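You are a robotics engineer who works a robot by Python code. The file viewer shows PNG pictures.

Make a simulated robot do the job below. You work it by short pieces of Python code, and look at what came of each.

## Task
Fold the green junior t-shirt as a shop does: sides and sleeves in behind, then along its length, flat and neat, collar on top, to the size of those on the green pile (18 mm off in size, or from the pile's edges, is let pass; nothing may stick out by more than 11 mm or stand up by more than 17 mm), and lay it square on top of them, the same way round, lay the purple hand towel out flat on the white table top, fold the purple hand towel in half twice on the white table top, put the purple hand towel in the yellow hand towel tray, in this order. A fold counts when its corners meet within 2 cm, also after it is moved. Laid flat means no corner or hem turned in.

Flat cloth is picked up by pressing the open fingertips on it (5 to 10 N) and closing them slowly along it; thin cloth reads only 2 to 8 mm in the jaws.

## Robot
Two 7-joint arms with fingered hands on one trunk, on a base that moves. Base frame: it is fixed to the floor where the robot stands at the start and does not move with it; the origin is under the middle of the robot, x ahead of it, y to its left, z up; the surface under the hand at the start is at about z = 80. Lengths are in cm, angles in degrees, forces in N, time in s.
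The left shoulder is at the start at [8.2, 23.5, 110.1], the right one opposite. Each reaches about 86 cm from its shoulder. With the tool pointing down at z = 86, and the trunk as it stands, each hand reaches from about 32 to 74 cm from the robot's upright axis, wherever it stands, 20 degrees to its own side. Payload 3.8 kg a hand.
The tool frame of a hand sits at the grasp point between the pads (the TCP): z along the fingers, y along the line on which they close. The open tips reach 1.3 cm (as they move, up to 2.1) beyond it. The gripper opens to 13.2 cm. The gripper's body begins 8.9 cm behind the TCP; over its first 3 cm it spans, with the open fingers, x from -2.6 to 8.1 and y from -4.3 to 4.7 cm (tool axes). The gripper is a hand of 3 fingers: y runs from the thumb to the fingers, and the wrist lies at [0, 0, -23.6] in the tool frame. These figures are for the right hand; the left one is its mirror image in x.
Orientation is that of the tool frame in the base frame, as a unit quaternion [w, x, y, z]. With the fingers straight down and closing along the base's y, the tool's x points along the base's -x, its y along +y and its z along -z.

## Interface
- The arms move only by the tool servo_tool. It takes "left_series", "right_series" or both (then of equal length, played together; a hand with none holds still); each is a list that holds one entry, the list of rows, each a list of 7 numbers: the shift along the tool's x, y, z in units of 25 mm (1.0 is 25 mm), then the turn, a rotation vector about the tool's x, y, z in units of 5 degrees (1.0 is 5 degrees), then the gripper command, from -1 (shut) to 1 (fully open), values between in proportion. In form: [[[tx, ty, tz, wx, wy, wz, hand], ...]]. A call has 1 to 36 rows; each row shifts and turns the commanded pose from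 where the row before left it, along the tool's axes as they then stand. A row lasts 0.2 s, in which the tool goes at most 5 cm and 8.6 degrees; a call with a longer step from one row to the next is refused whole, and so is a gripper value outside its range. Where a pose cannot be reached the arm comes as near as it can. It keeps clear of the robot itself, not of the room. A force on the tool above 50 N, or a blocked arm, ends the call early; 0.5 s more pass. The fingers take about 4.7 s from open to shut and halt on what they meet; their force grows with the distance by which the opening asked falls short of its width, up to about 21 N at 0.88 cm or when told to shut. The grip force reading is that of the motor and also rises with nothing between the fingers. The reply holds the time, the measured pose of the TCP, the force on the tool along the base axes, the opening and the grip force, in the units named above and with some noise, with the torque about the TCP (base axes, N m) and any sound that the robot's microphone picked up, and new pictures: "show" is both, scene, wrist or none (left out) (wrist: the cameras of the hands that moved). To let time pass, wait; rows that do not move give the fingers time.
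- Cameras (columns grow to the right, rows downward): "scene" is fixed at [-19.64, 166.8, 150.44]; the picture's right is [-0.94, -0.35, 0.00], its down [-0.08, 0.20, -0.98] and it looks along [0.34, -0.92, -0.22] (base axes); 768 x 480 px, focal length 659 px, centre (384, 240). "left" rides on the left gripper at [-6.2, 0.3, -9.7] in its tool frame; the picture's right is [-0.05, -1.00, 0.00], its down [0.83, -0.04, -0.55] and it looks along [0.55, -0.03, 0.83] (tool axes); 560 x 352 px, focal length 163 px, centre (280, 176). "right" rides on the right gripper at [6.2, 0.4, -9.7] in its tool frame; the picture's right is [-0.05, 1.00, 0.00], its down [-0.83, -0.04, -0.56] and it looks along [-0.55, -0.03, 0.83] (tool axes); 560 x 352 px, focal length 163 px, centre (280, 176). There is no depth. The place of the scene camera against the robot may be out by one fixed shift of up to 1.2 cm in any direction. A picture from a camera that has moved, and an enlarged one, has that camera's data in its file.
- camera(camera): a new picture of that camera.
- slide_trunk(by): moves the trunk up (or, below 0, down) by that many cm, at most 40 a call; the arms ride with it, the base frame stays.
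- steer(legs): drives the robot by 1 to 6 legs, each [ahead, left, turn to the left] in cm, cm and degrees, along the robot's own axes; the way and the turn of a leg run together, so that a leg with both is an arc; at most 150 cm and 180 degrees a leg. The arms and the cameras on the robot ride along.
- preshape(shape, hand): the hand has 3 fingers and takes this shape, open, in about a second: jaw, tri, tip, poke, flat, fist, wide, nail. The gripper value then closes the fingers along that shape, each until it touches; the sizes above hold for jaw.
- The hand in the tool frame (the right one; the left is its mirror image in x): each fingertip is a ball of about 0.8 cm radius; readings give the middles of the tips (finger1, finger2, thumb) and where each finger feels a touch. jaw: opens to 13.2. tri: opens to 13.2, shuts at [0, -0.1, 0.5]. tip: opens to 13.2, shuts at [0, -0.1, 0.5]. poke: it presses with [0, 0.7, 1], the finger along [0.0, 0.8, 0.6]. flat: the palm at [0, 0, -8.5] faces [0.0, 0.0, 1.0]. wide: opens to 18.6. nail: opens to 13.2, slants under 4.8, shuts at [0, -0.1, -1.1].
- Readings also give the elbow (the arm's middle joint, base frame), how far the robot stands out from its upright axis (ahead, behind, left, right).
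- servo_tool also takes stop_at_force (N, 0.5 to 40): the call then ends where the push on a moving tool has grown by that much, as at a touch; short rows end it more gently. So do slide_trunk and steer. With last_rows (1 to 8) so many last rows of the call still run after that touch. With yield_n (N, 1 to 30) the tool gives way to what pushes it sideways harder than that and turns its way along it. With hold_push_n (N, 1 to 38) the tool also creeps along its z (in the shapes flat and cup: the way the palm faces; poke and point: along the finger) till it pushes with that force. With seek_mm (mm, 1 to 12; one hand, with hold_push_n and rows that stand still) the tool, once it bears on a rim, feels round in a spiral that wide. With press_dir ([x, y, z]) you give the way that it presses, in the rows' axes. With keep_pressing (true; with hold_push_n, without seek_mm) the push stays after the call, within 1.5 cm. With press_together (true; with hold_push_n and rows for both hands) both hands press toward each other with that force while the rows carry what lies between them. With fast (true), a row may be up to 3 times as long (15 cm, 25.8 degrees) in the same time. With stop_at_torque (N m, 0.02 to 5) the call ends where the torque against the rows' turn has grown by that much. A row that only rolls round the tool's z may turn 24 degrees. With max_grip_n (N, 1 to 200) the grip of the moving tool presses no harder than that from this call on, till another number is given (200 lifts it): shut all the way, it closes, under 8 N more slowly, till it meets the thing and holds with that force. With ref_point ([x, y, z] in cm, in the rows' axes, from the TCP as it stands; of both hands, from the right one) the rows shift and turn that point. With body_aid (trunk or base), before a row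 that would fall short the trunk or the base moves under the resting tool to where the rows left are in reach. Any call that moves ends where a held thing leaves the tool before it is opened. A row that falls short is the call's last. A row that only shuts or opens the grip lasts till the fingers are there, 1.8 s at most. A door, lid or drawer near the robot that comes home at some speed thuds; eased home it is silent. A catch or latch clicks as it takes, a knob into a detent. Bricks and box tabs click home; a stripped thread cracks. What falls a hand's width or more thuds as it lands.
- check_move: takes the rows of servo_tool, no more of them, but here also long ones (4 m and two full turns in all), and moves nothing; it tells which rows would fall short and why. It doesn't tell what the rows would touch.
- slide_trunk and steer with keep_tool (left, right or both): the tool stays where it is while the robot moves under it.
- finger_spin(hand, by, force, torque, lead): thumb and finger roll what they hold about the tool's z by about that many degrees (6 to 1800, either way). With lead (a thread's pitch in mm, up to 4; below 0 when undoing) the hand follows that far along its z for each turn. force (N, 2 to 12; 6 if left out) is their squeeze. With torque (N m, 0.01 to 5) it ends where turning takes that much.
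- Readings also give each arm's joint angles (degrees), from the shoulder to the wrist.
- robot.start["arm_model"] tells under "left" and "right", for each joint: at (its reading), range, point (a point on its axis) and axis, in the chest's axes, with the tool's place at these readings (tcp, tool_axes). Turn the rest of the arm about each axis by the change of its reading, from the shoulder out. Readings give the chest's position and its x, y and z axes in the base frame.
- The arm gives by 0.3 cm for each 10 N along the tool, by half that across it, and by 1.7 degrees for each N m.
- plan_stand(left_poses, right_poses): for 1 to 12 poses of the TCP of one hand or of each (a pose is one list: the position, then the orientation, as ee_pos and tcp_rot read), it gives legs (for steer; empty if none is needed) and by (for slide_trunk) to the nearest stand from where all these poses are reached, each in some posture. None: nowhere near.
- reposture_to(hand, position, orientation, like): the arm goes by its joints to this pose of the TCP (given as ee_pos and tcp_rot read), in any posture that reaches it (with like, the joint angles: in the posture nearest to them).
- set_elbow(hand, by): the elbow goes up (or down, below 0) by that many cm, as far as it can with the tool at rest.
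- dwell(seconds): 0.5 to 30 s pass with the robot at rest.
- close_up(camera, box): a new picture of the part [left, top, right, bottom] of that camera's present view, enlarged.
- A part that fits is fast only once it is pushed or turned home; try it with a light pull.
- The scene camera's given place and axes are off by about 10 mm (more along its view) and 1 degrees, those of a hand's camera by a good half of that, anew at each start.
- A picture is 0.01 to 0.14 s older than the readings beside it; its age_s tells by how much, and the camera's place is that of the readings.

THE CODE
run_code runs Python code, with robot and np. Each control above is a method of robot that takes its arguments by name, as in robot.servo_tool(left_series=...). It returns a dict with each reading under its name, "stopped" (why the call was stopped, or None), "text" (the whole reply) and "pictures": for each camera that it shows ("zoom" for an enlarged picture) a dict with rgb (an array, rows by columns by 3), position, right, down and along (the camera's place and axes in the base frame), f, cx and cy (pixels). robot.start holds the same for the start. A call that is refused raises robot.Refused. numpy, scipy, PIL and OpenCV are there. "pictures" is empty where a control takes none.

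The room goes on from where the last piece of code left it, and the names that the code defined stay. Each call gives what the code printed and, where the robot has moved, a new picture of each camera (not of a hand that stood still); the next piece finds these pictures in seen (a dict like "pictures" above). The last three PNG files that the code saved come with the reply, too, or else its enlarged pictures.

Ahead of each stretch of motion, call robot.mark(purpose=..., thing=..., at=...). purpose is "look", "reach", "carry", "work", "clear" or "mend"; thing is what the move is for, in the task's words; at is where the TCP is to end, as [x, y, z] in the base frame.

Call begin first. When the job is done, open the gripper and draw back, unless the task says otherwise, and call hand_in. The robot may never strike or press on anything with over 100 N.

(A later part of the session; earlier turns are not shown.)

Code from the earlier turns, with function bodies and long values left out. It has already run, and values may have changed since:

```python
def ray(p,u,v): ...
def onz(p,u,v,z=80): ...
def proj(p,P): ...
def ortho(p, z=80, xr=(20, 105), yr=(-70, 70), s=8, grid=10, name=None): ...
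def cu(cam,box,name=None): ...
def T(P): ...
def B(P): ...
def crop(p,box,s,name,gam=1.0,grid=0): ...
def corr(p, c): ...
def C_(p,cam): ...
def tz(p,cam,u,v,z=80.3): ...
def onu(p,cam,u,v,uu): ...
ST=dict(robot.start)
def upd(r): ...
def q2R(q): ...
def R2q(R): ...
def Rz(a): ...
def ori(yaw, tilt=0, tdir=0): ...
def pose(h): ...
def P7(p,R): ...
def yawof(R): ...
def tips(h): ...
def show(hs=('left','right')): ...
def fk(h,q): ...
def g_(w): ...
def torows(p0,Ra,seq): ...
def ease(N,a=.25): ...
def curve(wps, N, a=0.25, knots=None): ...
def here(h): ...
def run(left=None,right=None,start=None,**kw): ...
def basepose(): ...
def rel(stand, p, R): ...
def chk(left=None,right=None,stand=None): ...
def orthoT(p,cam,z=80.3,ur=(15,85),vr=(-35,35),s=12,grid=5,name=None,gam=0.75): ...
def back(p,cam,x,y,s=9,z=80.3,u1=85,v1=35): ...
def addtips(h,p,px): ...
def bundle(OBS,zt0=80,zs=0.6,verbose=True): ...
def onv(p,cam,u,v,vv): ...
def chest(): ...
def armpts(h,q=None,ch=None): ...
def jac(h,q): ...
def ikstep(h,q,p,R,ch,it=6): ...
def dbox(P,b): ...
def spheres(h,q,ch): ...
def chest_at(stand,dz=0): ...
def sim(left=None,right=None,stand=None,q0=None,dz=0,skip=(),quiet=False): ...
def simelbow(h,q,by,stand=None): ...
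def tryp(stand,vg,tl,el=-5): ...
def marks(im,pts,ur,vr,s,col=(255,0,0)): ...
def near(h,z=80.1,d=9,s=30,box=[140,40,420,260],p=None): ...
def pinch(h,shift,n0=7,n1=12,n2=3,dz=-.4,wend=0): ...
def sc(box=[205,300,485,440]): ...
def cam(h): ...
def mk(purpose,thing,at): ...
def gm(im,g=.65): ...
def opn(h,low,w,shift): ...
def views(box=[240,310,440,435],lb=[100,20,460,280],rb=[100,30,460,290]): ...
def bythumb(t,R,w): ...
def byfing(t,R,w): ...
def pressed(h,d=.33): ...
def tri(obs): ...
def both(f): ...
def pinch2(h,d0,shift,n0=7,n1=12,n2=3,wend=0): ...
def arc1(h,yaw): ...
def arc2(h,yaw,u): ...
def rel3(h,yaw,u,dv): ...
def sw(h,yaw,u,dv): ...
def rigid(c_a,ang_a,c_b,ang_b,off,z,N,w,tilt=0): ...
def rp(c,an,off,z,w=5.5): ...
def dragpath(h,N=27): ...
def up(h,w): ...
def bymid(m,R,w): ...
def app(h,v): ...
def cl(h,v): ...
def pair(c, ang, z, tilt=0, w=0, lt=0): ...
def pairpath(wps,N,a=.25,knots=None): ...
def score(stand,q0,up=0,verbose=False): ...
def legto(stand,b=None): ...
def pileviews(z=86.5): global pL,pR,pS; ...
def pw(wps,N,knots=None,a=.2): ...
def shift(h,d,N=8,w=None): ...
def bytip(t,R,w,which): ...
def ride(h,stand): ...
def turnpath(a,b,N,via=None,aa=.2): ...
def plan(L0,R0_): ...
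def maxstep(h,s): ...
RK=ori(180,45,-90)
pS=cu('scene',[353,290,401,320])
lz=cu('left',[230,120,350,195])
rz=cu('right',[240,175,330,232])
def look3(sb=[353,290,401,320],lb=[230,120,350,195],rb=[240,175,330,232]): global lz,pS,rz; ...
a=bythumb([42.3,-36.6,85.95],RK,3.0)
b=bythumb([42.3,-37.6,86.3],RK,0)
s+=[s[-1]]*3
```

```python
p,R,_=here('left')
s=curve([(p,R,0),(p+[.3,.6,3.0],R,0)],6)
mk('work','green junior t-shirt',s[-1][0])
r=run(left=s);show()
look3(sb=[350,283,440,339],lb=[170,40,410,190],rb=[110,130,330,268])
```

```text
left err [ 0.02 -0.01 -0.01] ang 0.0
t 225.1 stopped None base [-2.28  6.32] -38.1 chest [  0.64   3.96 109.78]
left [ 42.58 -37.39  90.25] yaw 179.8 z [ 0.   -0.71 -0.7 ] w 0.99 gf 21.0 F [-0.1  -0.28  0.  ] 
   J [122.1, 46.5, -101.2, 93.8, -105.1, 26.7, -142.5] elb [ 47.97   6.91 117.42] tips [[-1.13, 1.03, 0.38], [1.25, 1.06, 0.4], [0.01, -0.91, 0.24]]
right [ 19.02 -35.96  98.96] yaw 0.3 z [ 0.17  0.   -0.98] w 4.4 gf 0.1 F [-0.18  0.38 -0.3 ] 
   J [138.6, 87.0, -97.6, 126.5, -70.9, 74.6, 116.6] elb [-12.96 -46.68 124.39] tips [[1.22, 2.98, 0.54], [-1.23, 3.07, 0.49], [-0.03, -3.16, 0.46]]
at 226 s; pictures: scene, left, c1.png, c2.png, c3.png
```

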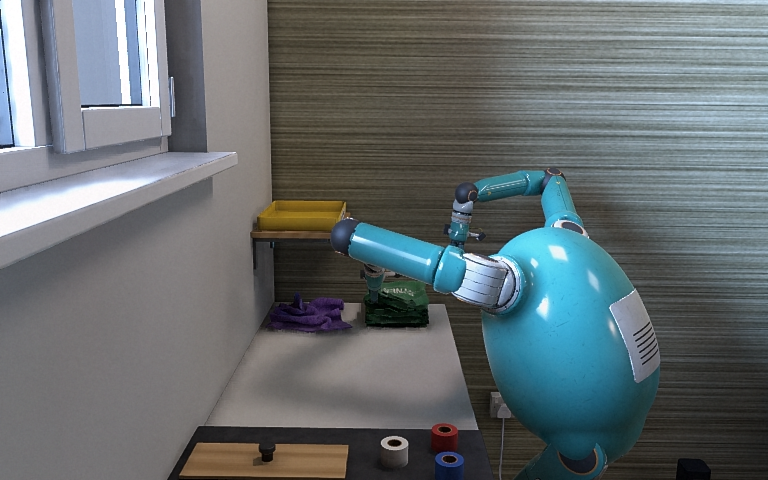

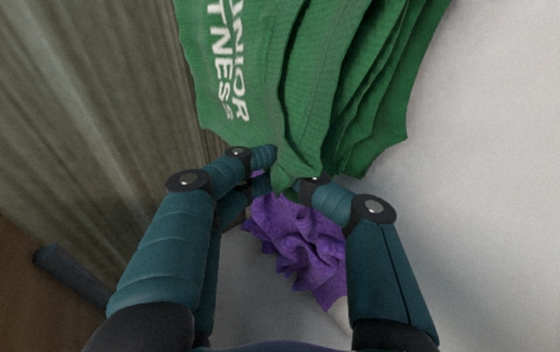

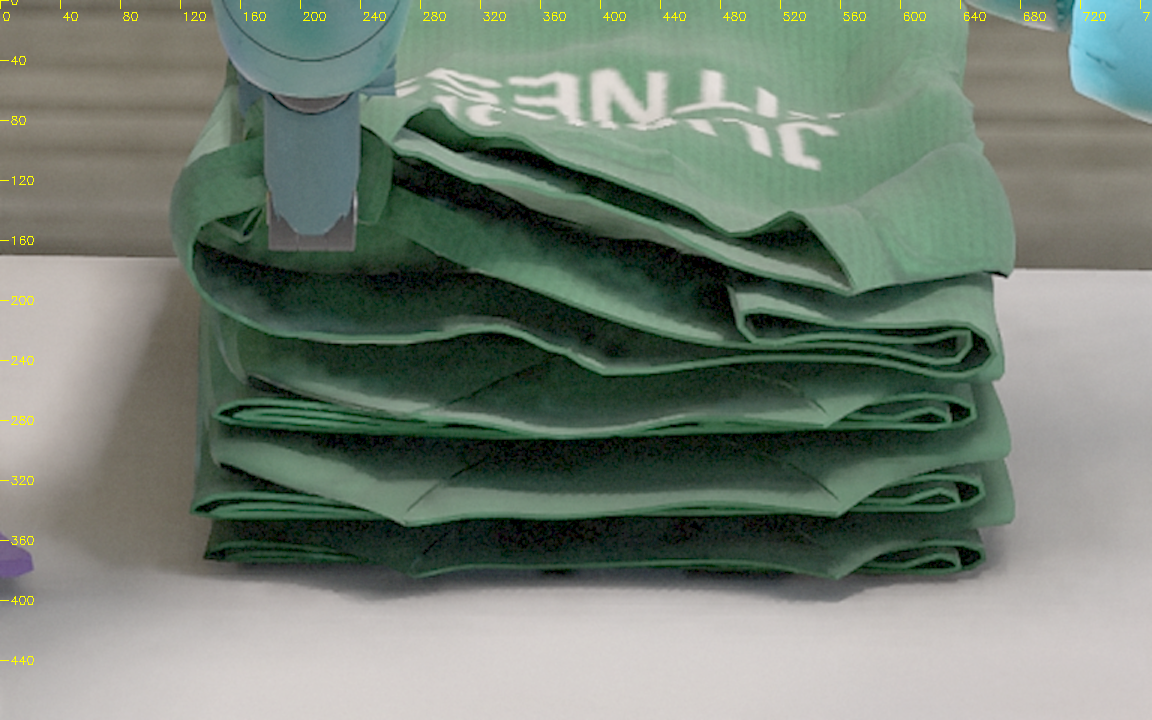

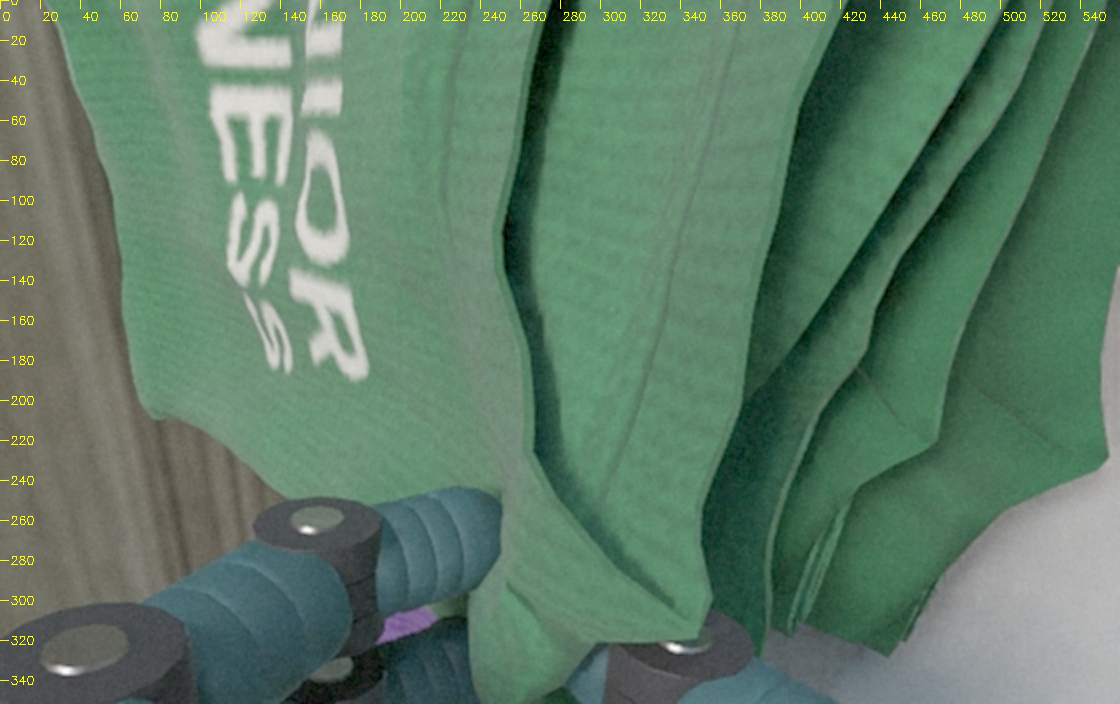

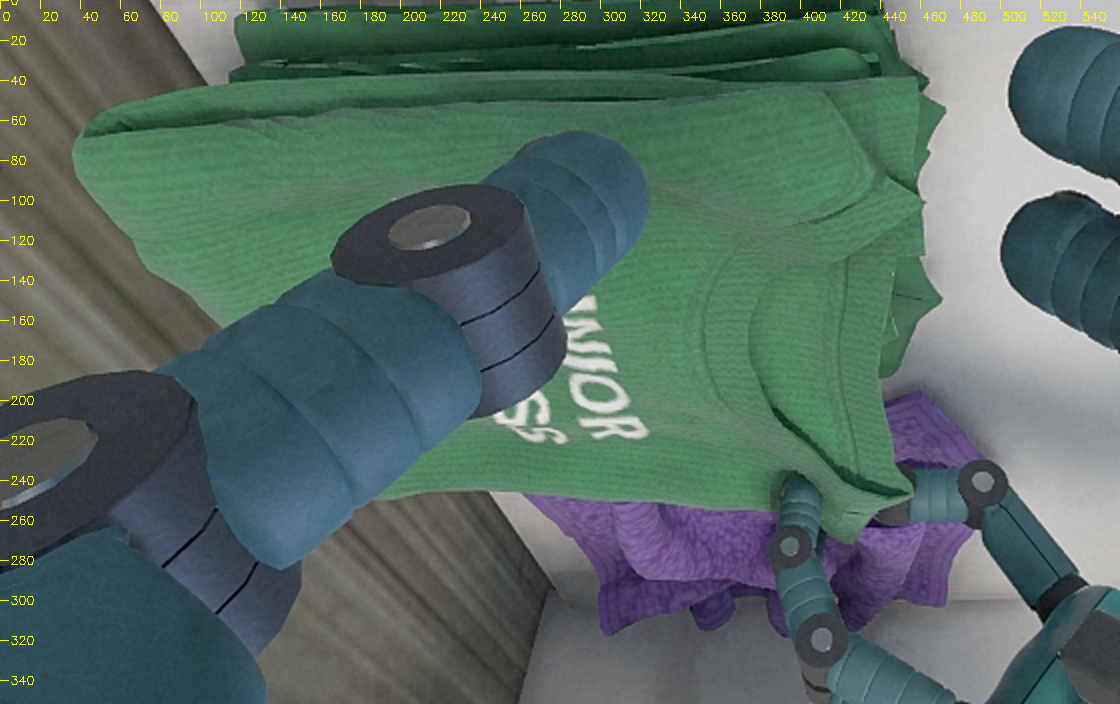

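```python
th=tips('left')[2];print(th)
a=bythumb(th+[0,0,.2],RK,2.4)
s=curve([(*pose('left'),1.0),a],5,.2);s+=[s[-1]]*3
mk('mend','green junior t-shirt',a[0])
r=run(left=s);show()
look3(sb=[350,283,440,339],lb=[170,40,410,190],rb=[110,130,330,268])
```

```text
[ 42.59 -36.92  89.43]
left err [ 0.    0.01 -0.07] ang 0.3
t 227.9 stopped None base [-2.28  6.32] -38.1 chest [  0.64   3.96 109.78]
left [ 42.6  -38.08  91.3 ] yaw -179.6 z [-0.   -0.71 -0.71] w 2.37 gf 0.0 F [ 0.06 -0.13  0.2 ] 
   J [123.1, 45.7, -100.6, 91.7, -99.5, 27.6, -146.9] elb [ 47.56   6.44 117.89] tips [[-1.22, 2.04, 0.53], [1.26, 2.0, 0.48], [-0.06, -2.05, 0.34]]
right [ 19.02 -35.96  98.96] yaw 0.3 z [ 0.17  0.   -0.98] w 4.4 gf 0.0 F [-0.21  0.29 -0.2 ] 
   J [138.6, 87.0, -97.6, 126.5, -70.9, 74.6, 116.6] elb [-12.96 -46.68 124.39] tips [[1.22, 2.98, 0.54], [-1.23, 3.07, 0.49], [-0.03, -3.16, 0.46]]
at 228 s; pictures: scene, left, c1.png, c2.png, c3.png
```

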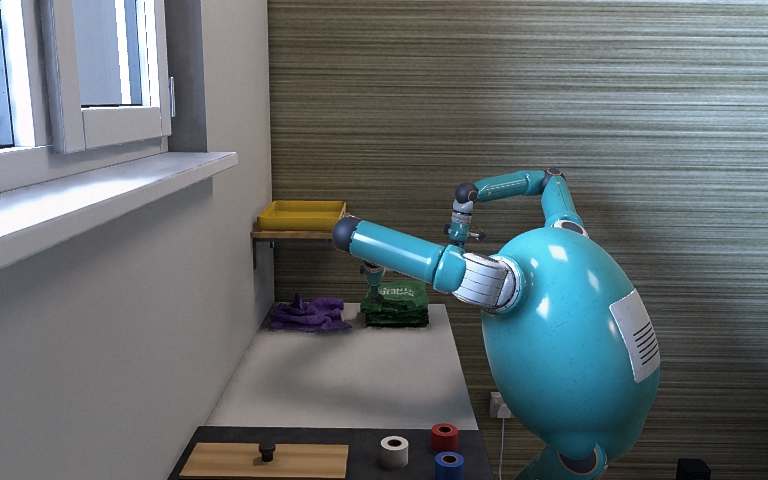

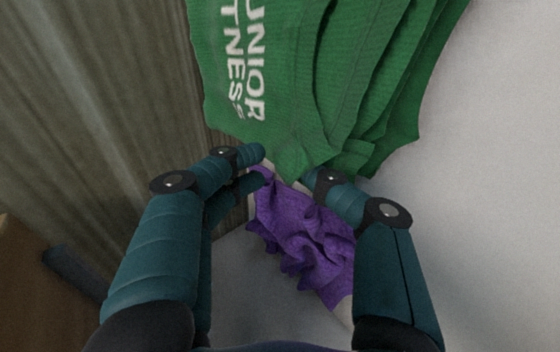

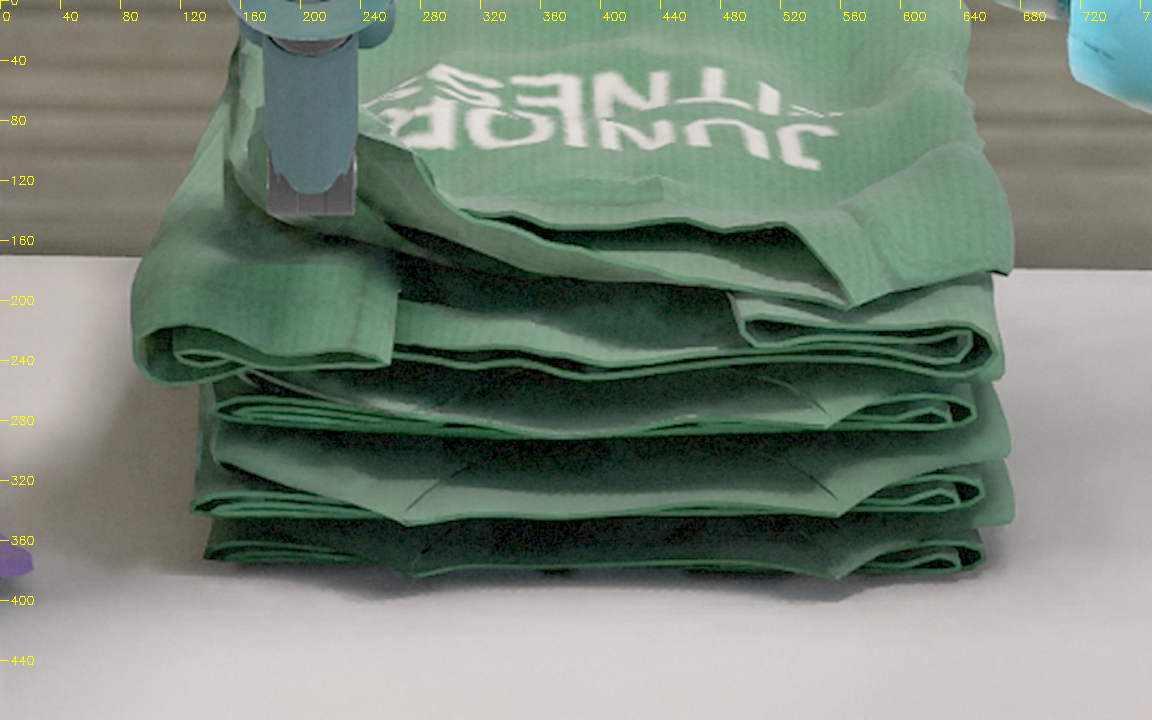

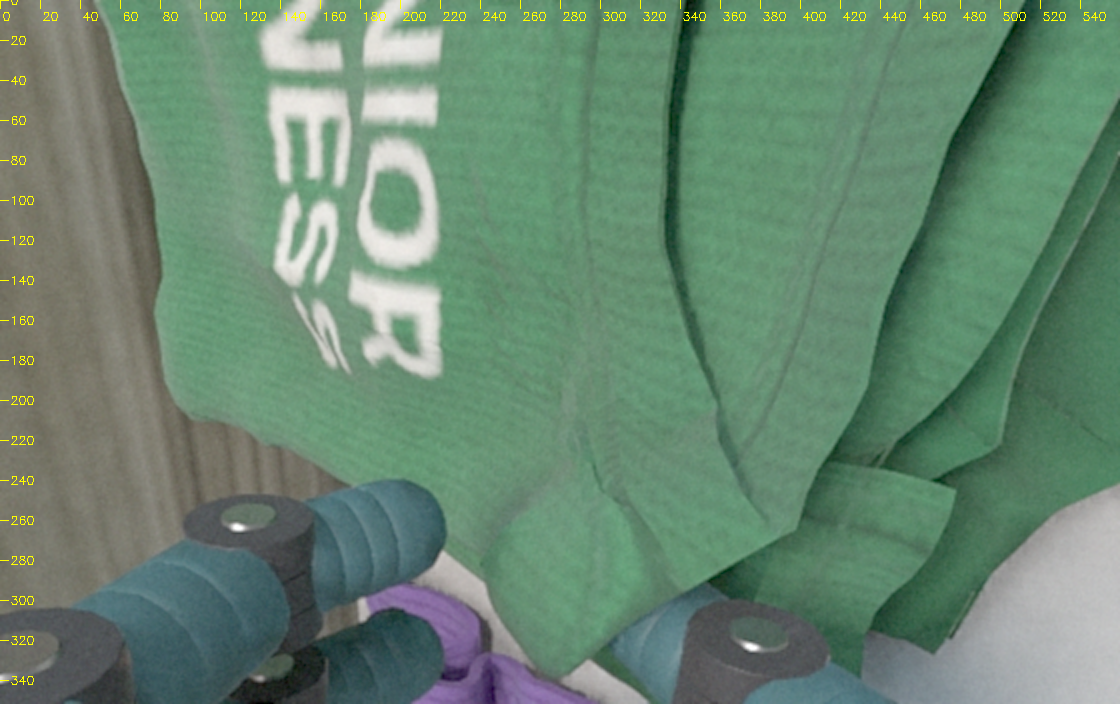

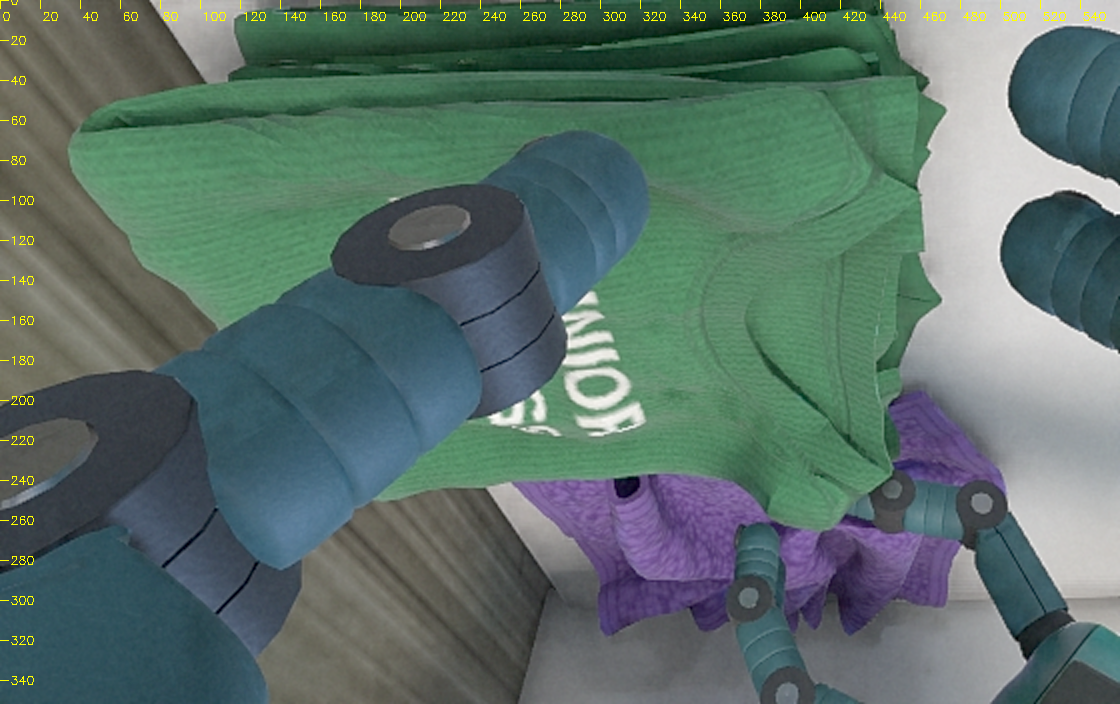

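```python
th=tips('left')[2];print(th)
a=bythumb(th+[0,-.5,0],RK,0)
s=curve([here('left'),a],7,.2);s+=[s[-1]]*2
s+=curve([a,(a[0]+[1.0,.5,1.5],RK,0)],5)
mk('work','green junior t-shirt',s[-1][0])
r=run(left=s);show();print(tips('left'))
look3(sb=[350,280,440,336],lb=[170,40,410,190],rb=[110,130,330,268])
```

```text
[ 42.53 -36.86  89.61]
left err [-0.03 -0.01  0.04] ang 0.3
t 231.8 stopped None base [-2.28  6.32] -38.1 chest [  0.68   3.91 109.67]
left [ 43.49 -37.19  92.04] yaw 179.8 z [ 0.   -0.7  -0.71] w 0.0 gf 20.6 F [-0.13 -0.06  0.1 ] 
   J [124.8, 47.7, -102.0, 93.0, -97.6, 27.0, -148.5] elb [ 47.77   7.3  118.7 ] tips [[-1.25, 0.59, 0.65], [1.23, 0.44, 0.64], [0.05, -0.79, 0.44]]
right [ 19.02 -35.96  98.97] yaw 0.3 z [ 0.17  0.   -0.98] w 4.4 gf 0.0 F [-0.37  0.45 -0.3 ] 
   J [138.8, 87.1, -97.5, 126.5, -70.8, 74.8, 116.6] elb [-12.95 -46.68 124.28] tips [[1.22, 2.98, 0.54], [-1.23, 3.07, 0.49], [-0.03, -3.16, 0.46]]
[[ 42.24 -38.07  91.99]
 [ 44.72 -37.95  91.9 ]
 [ 43.55 -36.94  91.17]]
at 232 s; pictures: scene, left, c1.png, c2.png, c3.png
```

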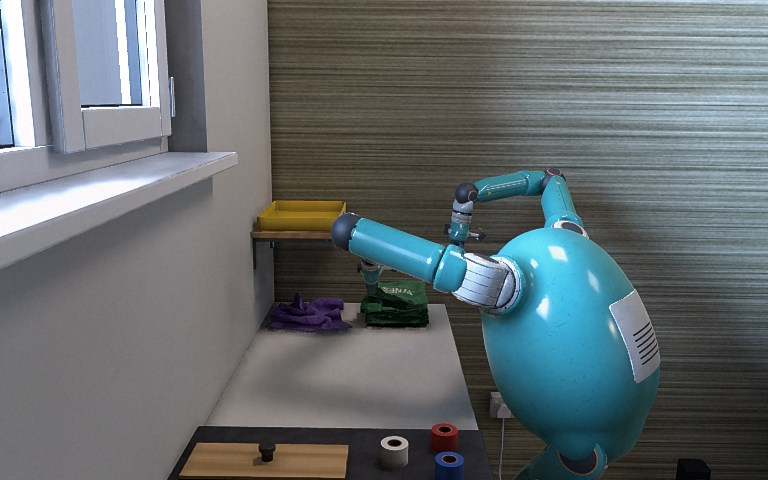

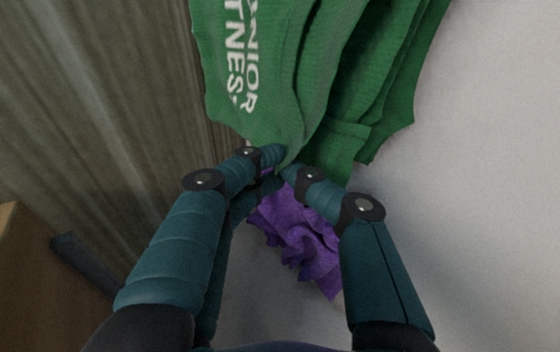

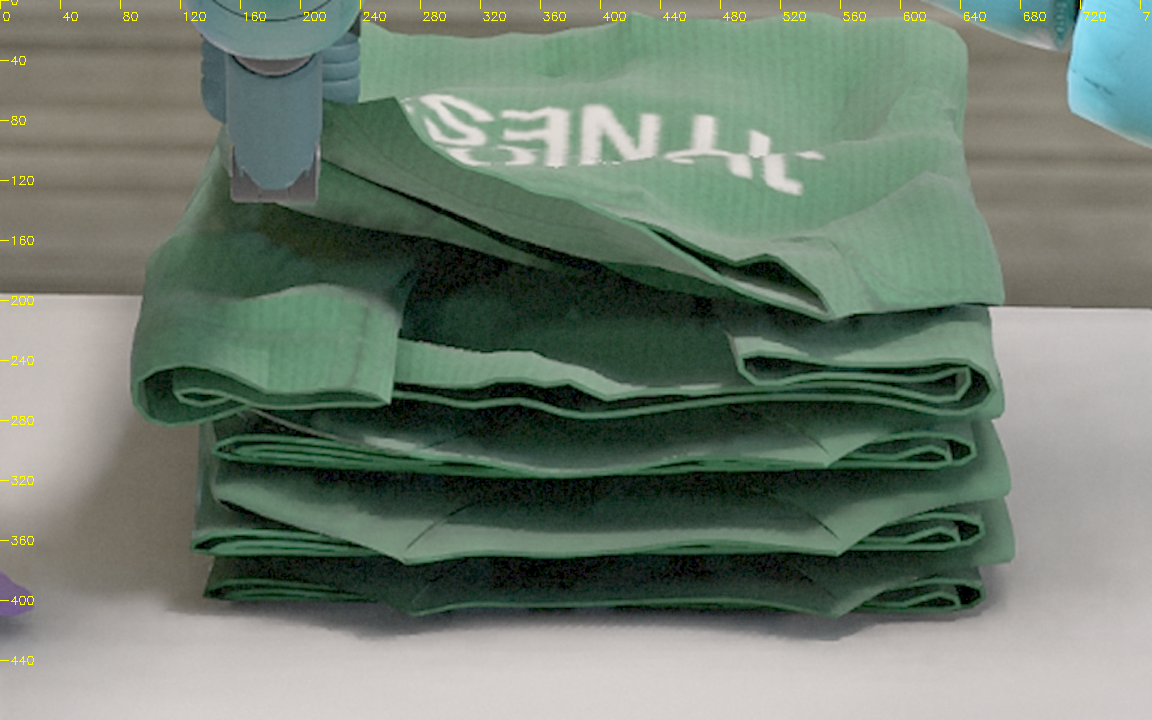

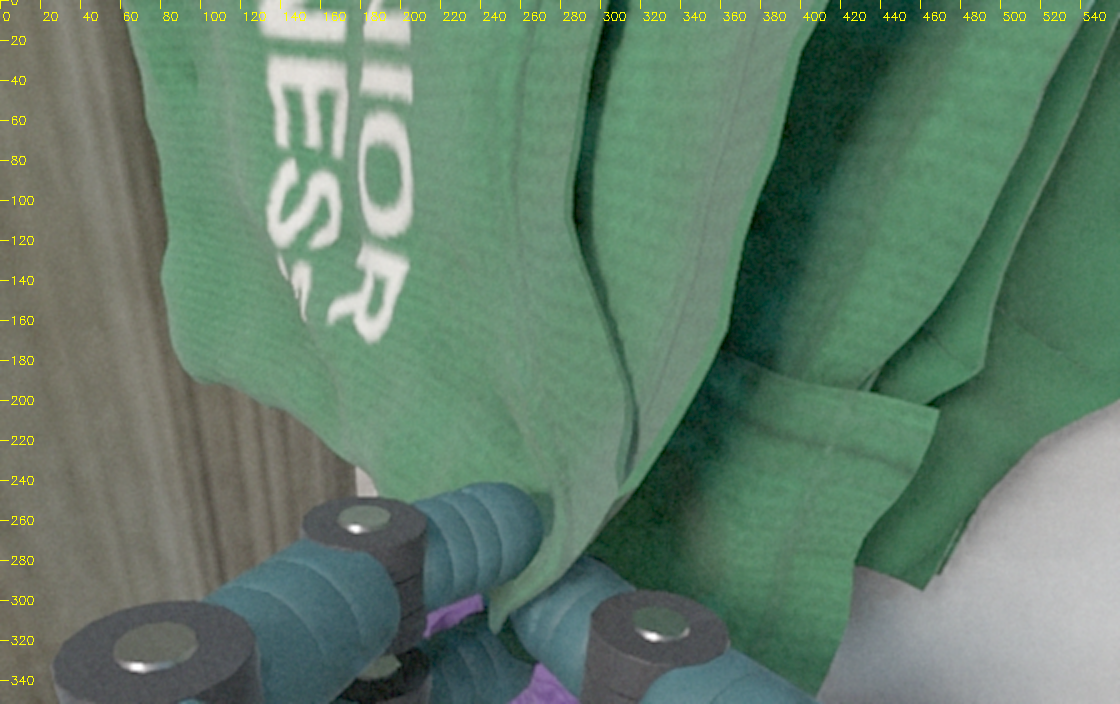

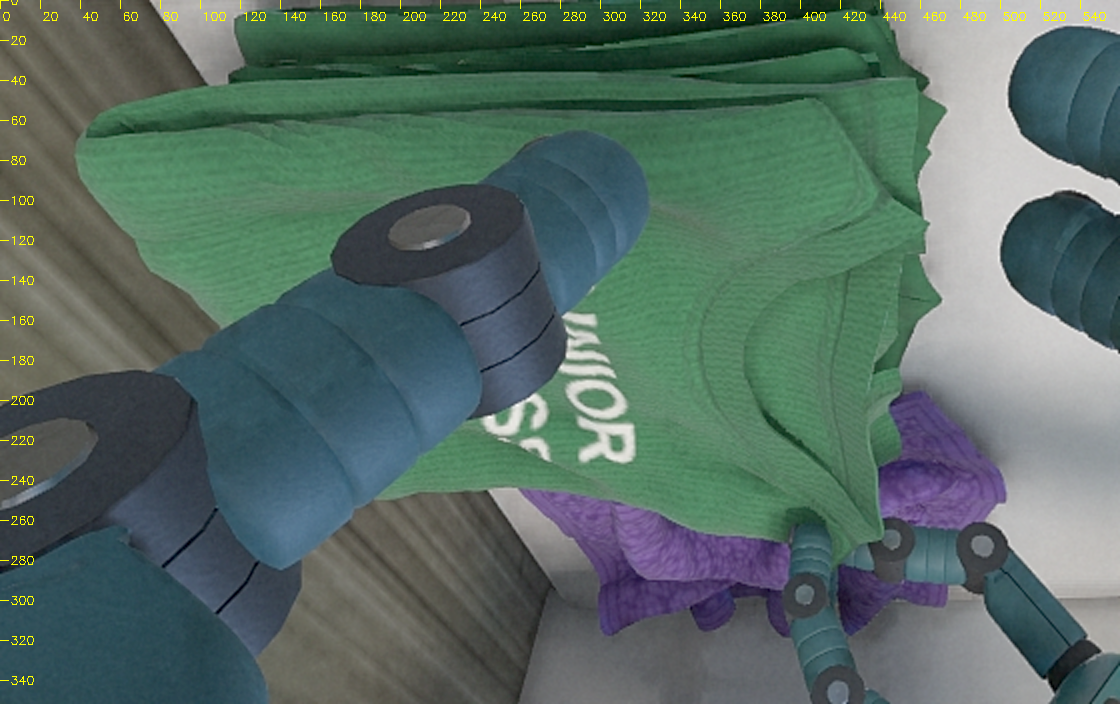

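```python
RK2=ori(180,36,-90)
a=bythumb([43.6,-36.5,87.6],RK2,0);b=bythumb([43.4,-36.4,86.2],RK2,0);c=bythumb([39.6,-36.4,86.1],RK2,0)
s=curve([here('left'),a,b],7,.25,knots=[0,4,6])+curve([b,c],10,.2)
sim(left=s)
mk('work','green junior t-shirt',c[0])
r=run(left=s);show();print(tips('left'))
look3(sb=[350,280,440,336],lb=[170,60,410,210],rb=[110,130,330,268])
```

```text
left ikerr 0.0 q [ 125.   40. -105.   92.  -96.   32. -145.] elb [ 46.13   3.64 118.05] {'shelf': (4.5, 3, 'fore')} 
    qmin [ 123.   40. -105.   86.  -97.   28. -158.] qmax [ 125.   47. -102.   93.  -87.   34. -145.]
  arm-arm (16.5, 16, 'cam', 'palm')
left err [-0.03  0.04  0.03] ang 0.7
t 235.7 stopped None base [-2.28  6.32] -38.1 chest [  0.66   3.93 109.77]
left [ 39.57 -36.82  86.95] yaw 179.7 z [-0.  -0.6 -0.8] w 0.0 gf 21.5 F [ 0.47 -0.17  0.7 ] 
   J [124.6, 40.7, -104.6, 91.9, -96.9, 31.8, -145.1] elb [ 46.3    3.79 117.89] tips [[-1.25, 0.59, 0.65], [1.23, 0.44, 0.64], [0.05, -0.79, 0.44]]
right [ 19.02 -35.95  98.96] yaw 0.3 z [ 0.17  0.   -0.98] w 4.4 gf 0.0 F [-0.12  0.26 -0.5 ] 
   J [138.6, 87.0, -97.6, 126.5, -70.9, 74.6, 116.6] elb [-12.95 -46.67 124.39] tips [[1.22, 2.98, 0.54], [-1.23, 3.07, 0.49], [-0.03, -3.16, 0.46]]
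[[ 38.32 -37.67  86.78]
 [ 40.8  -37.56  86.7 ]
 [ 39.63 -36.44  86.13]]
at 236 s; pictures: scene, left, c1.png, c2.png, c3.png
```

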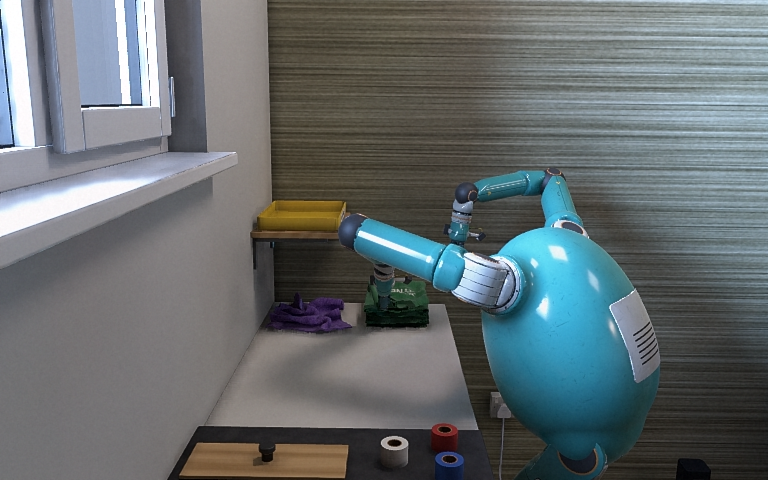

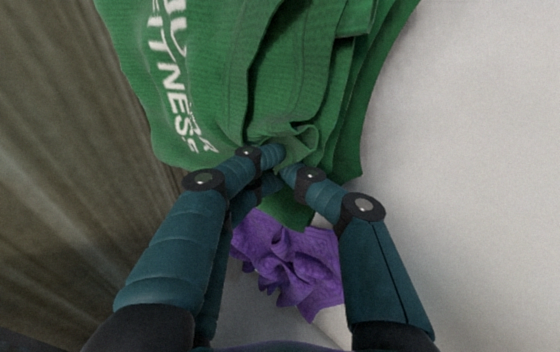

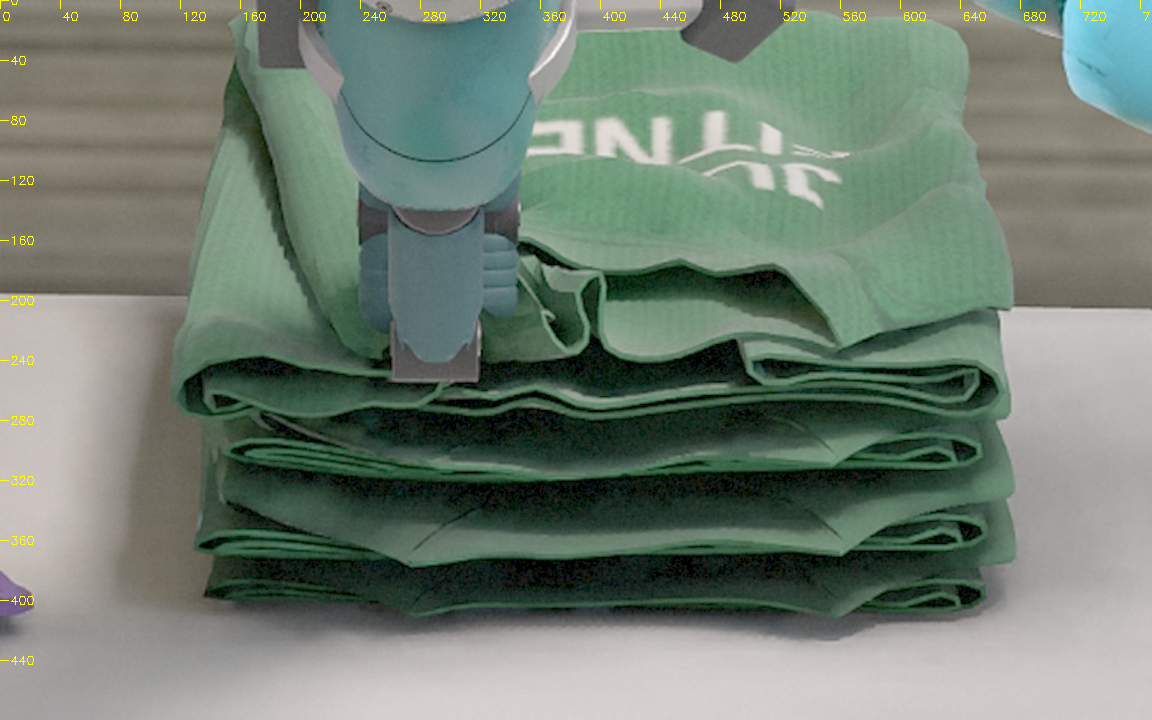

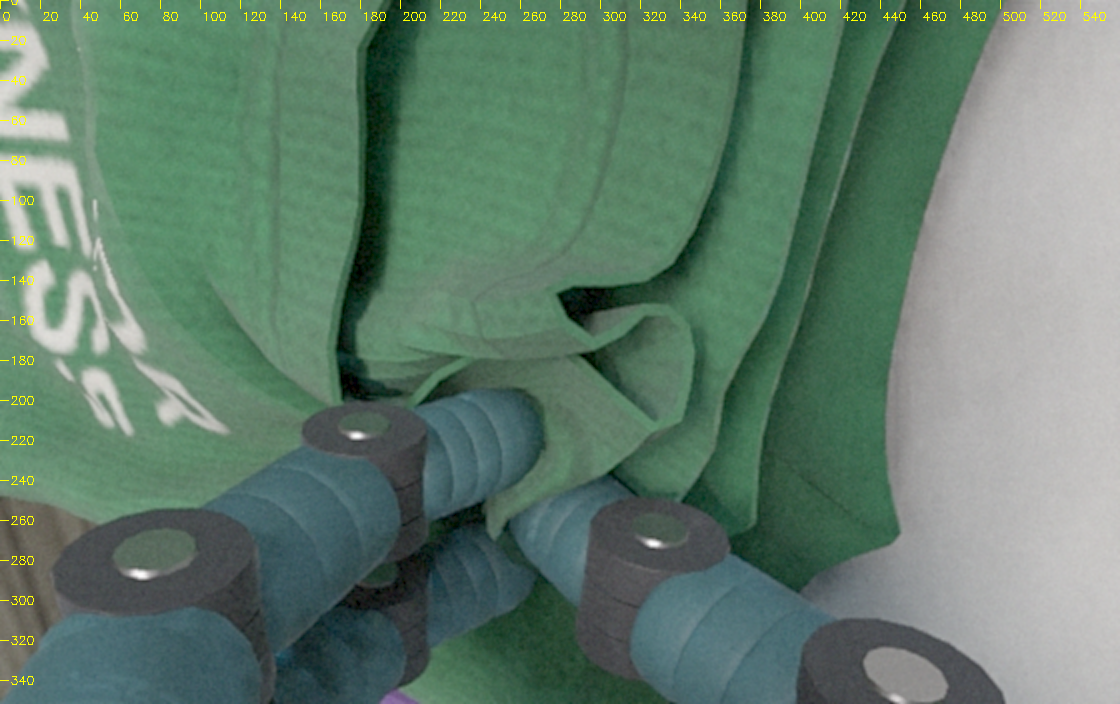

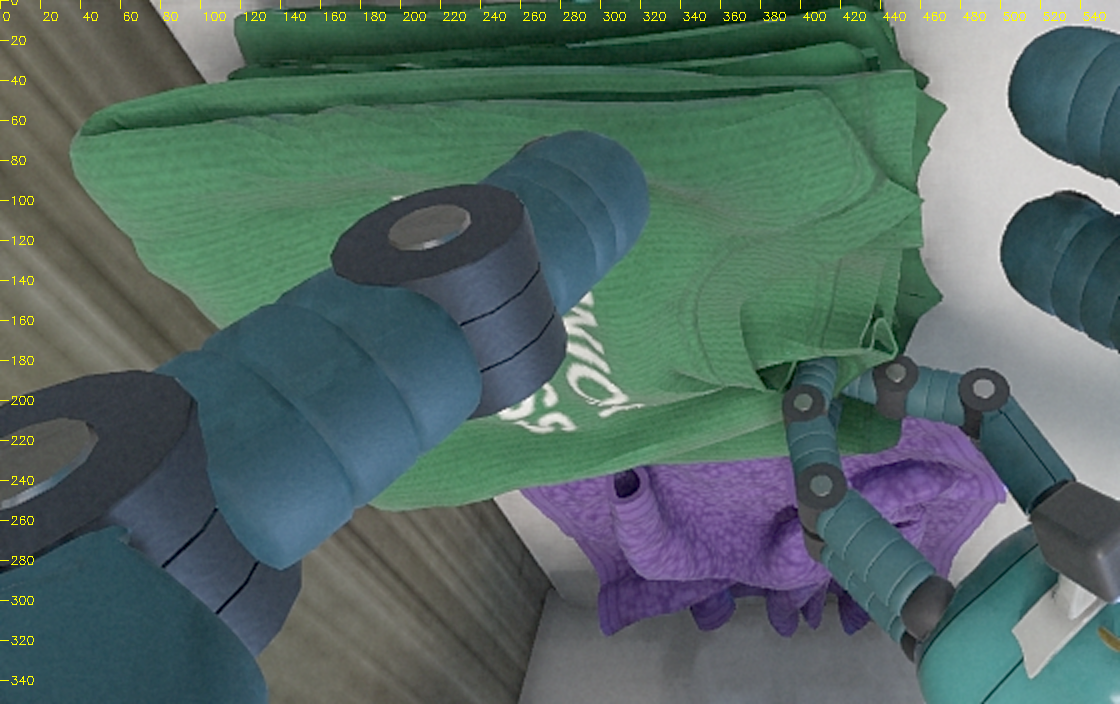

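```python
a=bythumb([39.7,-36.6,89.5],RK2,0);b=bythumb([44.0,-36.7,91.5],RK2,0)
s=curve([(*pose('left'),0),a,b],9,.25)
sim(left=s)
mk('work','green junior t-shirt',b[0])
r=run(left=s);show();print(tips('left'))
look3(sb=[350,280,440,336],lb=[170,60,410,210],rb=[110,130,330,268])
```

```text
left ikerr 0.0 q [ 125.   44.  -99.   85.  -83.   39. -162.] elb [ 46.92   5.55 118.91] {'shelf': (3.3, 8, 'wrist'), 'tray': (5.3, 8, 'wrist')} 
    qmin [ 125.   41. -104.   85.  -96.   32. -162.] qmax [ 128.   44.  -99.   92.  -83.   39. -145.]
  arm-arm (14.4, 4, 'cam', 'palm')
left err [ 0.   -0.02 -0.02] ang 0.1
t 238.2 stopped None base [-2.28  6.32] -38.1 chest [  0.66   3.93 109.77]
left [ 44.   -37.17  92.3 ] yaw -179.9 z [-0.   -0.59 -0.81] w 0.0 gf 21.2 F [-0.04 -0.41  0.1 ] 
   J [125.1, 44.3, -98.4, 85.3, -82.7, 39.0, -162.4] elb [ 46.9    5.48 118.91] tips [[-1.25, 0.59, 0.65], [1.23, 0.44, 0.64], [0.05, -0.79, 0.44]]
right [ 19.02 -35.96  98.96] yaw 0.3 z [ 0.17  0.   -0.98] w 4.4 gf 0.0 F [-0.56  0.21 -0.5 ] 
   J [138.6, 87.0, -97.6, 126.5, -70.9, 74.6, 116.6] elb [-12.95 -46.67 124.39] tips [[1.22, 2.98, 0.54], [-1.23, 3.07, 0.49], [-0.03, -3.16, 0.46]]
[[ 42.75 -38.03  92.12]
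 [ 45.23 -37.9   92.04]
 [ 44.05 -36.79  91.48]]
at 239 s; pictures: scene, left, c1.png, c2.png, c3.png
```

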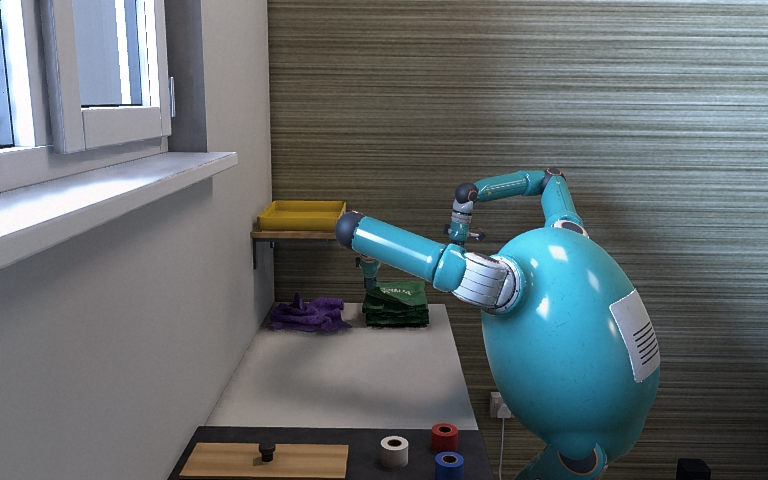

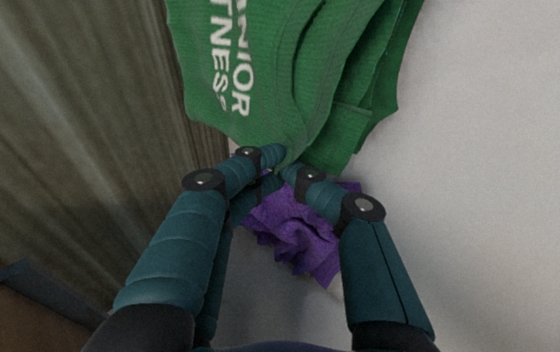

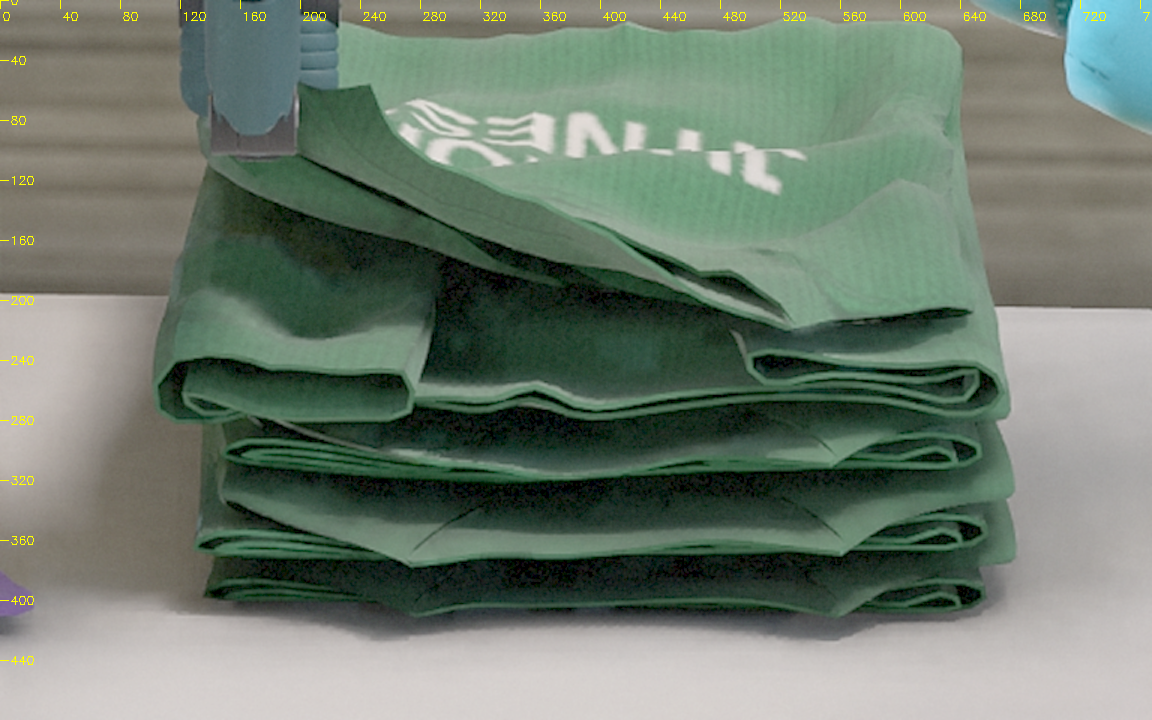

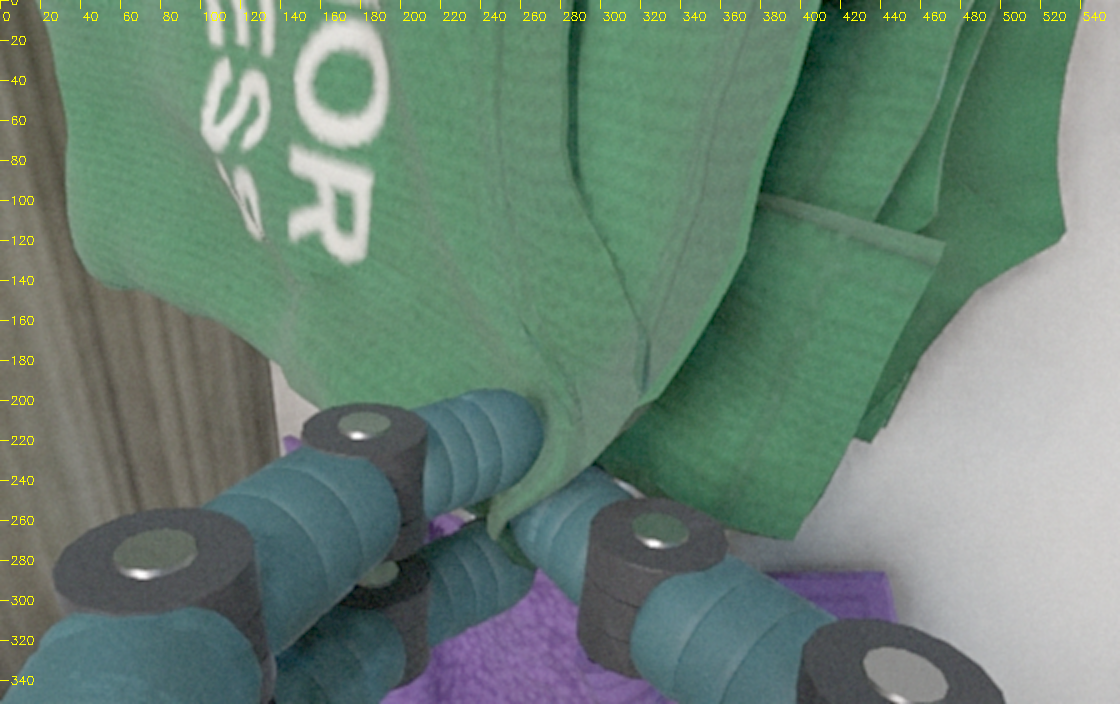

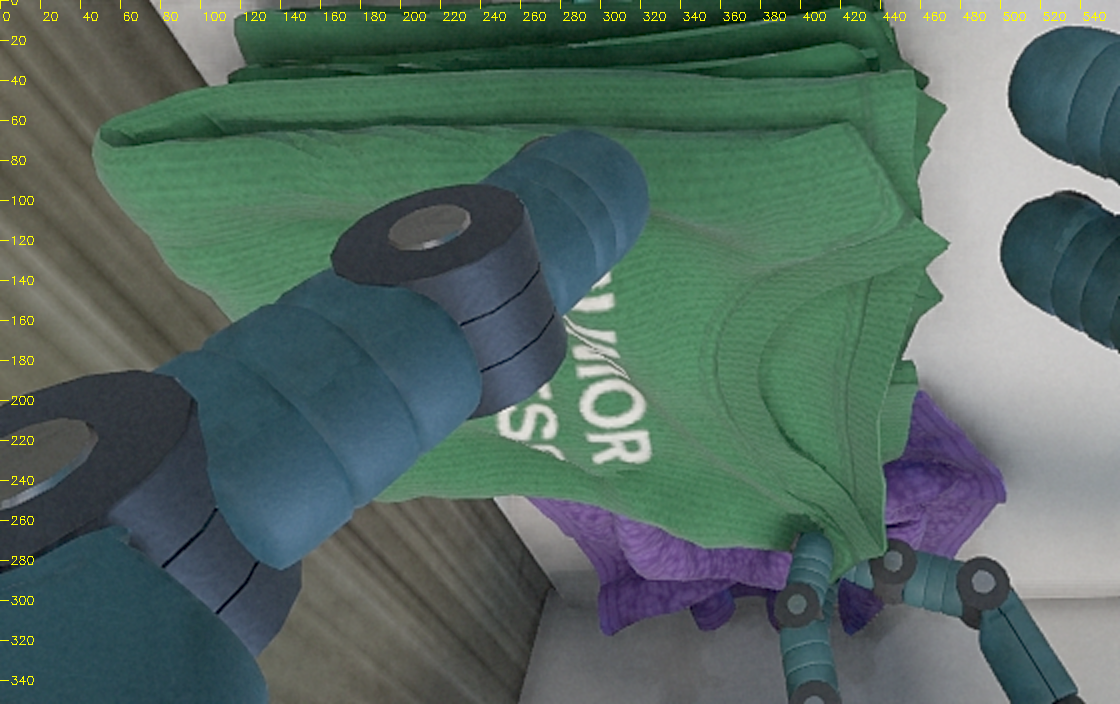

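```python
a=bythumb([44.9,-36.4,87.8],RK2,0);b=bythumb([44.7,-36.2,86.1],RK2,0);c=bythumb([40.6,-36.2,85.95],RK2,0)
d=bythumb([40.6,-36.6,89.5],RK2,0);e=bythumb([43.6,-37.0,91.0],RK2,0)
s=curve([(*pose('left'),0),a,b],6,.25,knots=[0,4,6])+curve([b,c],11,.2)
s2=curve([c,d,e],8,.25)
sim(left=s+s2)
mk('work','green junior t-shirt',e[0])
r=run(left=s);show()
pA=cu('scene',[350,280,440,336]);
r=run(left=s2);print(tips('left'))
look3(sb=[350,280,440,336],lb=[170,60,410,210],rb=[110,130,330,268])
crop(pA,[0,0,768,480],1.5,'c2.png',.5,40)
```

```text
left ikerr 0.0 q [ 123.   44.  -96.   85.  -85.   40. -161.] elb [ 47.03   5.3  118.01] {'shelf': (3.0, 2, 'fore'), 'tray': (5.1, 1, 'fore')} 
    qmin [ 119.   42. -101.   85.  -97.   35. -163.] qmax [ 125.   44.  -96.   91.  -83.   40. -148.]
  arm-arm (15.2, 21, 'cam', 'palm')
left err [ 0.01  0.02 -0.02] ang 0.1
t 243.0 stopped None base [-2.28  6.32] -38.1 chest [  0.67   3.94 109.81]
left [ 40.61 -36.63  86.75] yaw -179.9 z [ 0.   -0.59 -0.81] w 0.0 gf 20.8 F [ 0.66 -0.24  0.7 ] 
   J [124.3, 41.0, -105.0, 90.8, -94.8, 31.8, -147.4] elb [ 46.35   4.   117.89] tips [[-1.25, 0.59, 0.65], [1.23, 0.44, 0.64], [0.05, -0.79, 0.44]]
right [ 19.03 -35.96  98.93] yaw 0.3 z [ 0.17  0.   -0.98] w 4.4 gf 0.1 F [ 0.32  0.31 -0.2 ] 
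   J [138.5, 87.0, -97.7, 126.5, -70.9, 74.5, 116.6] elb [-12.95 -46.67 124.39] tips [[1.22, 2.98, 0.54], [-1.23, 3.07, 0.49], [-0.03, -3.16, 0.46]]
left err [ 0.03  0.   -0.01] ang 0.2
[[ 42.38 -38.31  91.63]
 [ 44.86 -38.18  91.55]
 [ 43.68 -37.07  90.99]]
at 245 s; pictures: scene, left, c1.png, c3.png, c2.png
```

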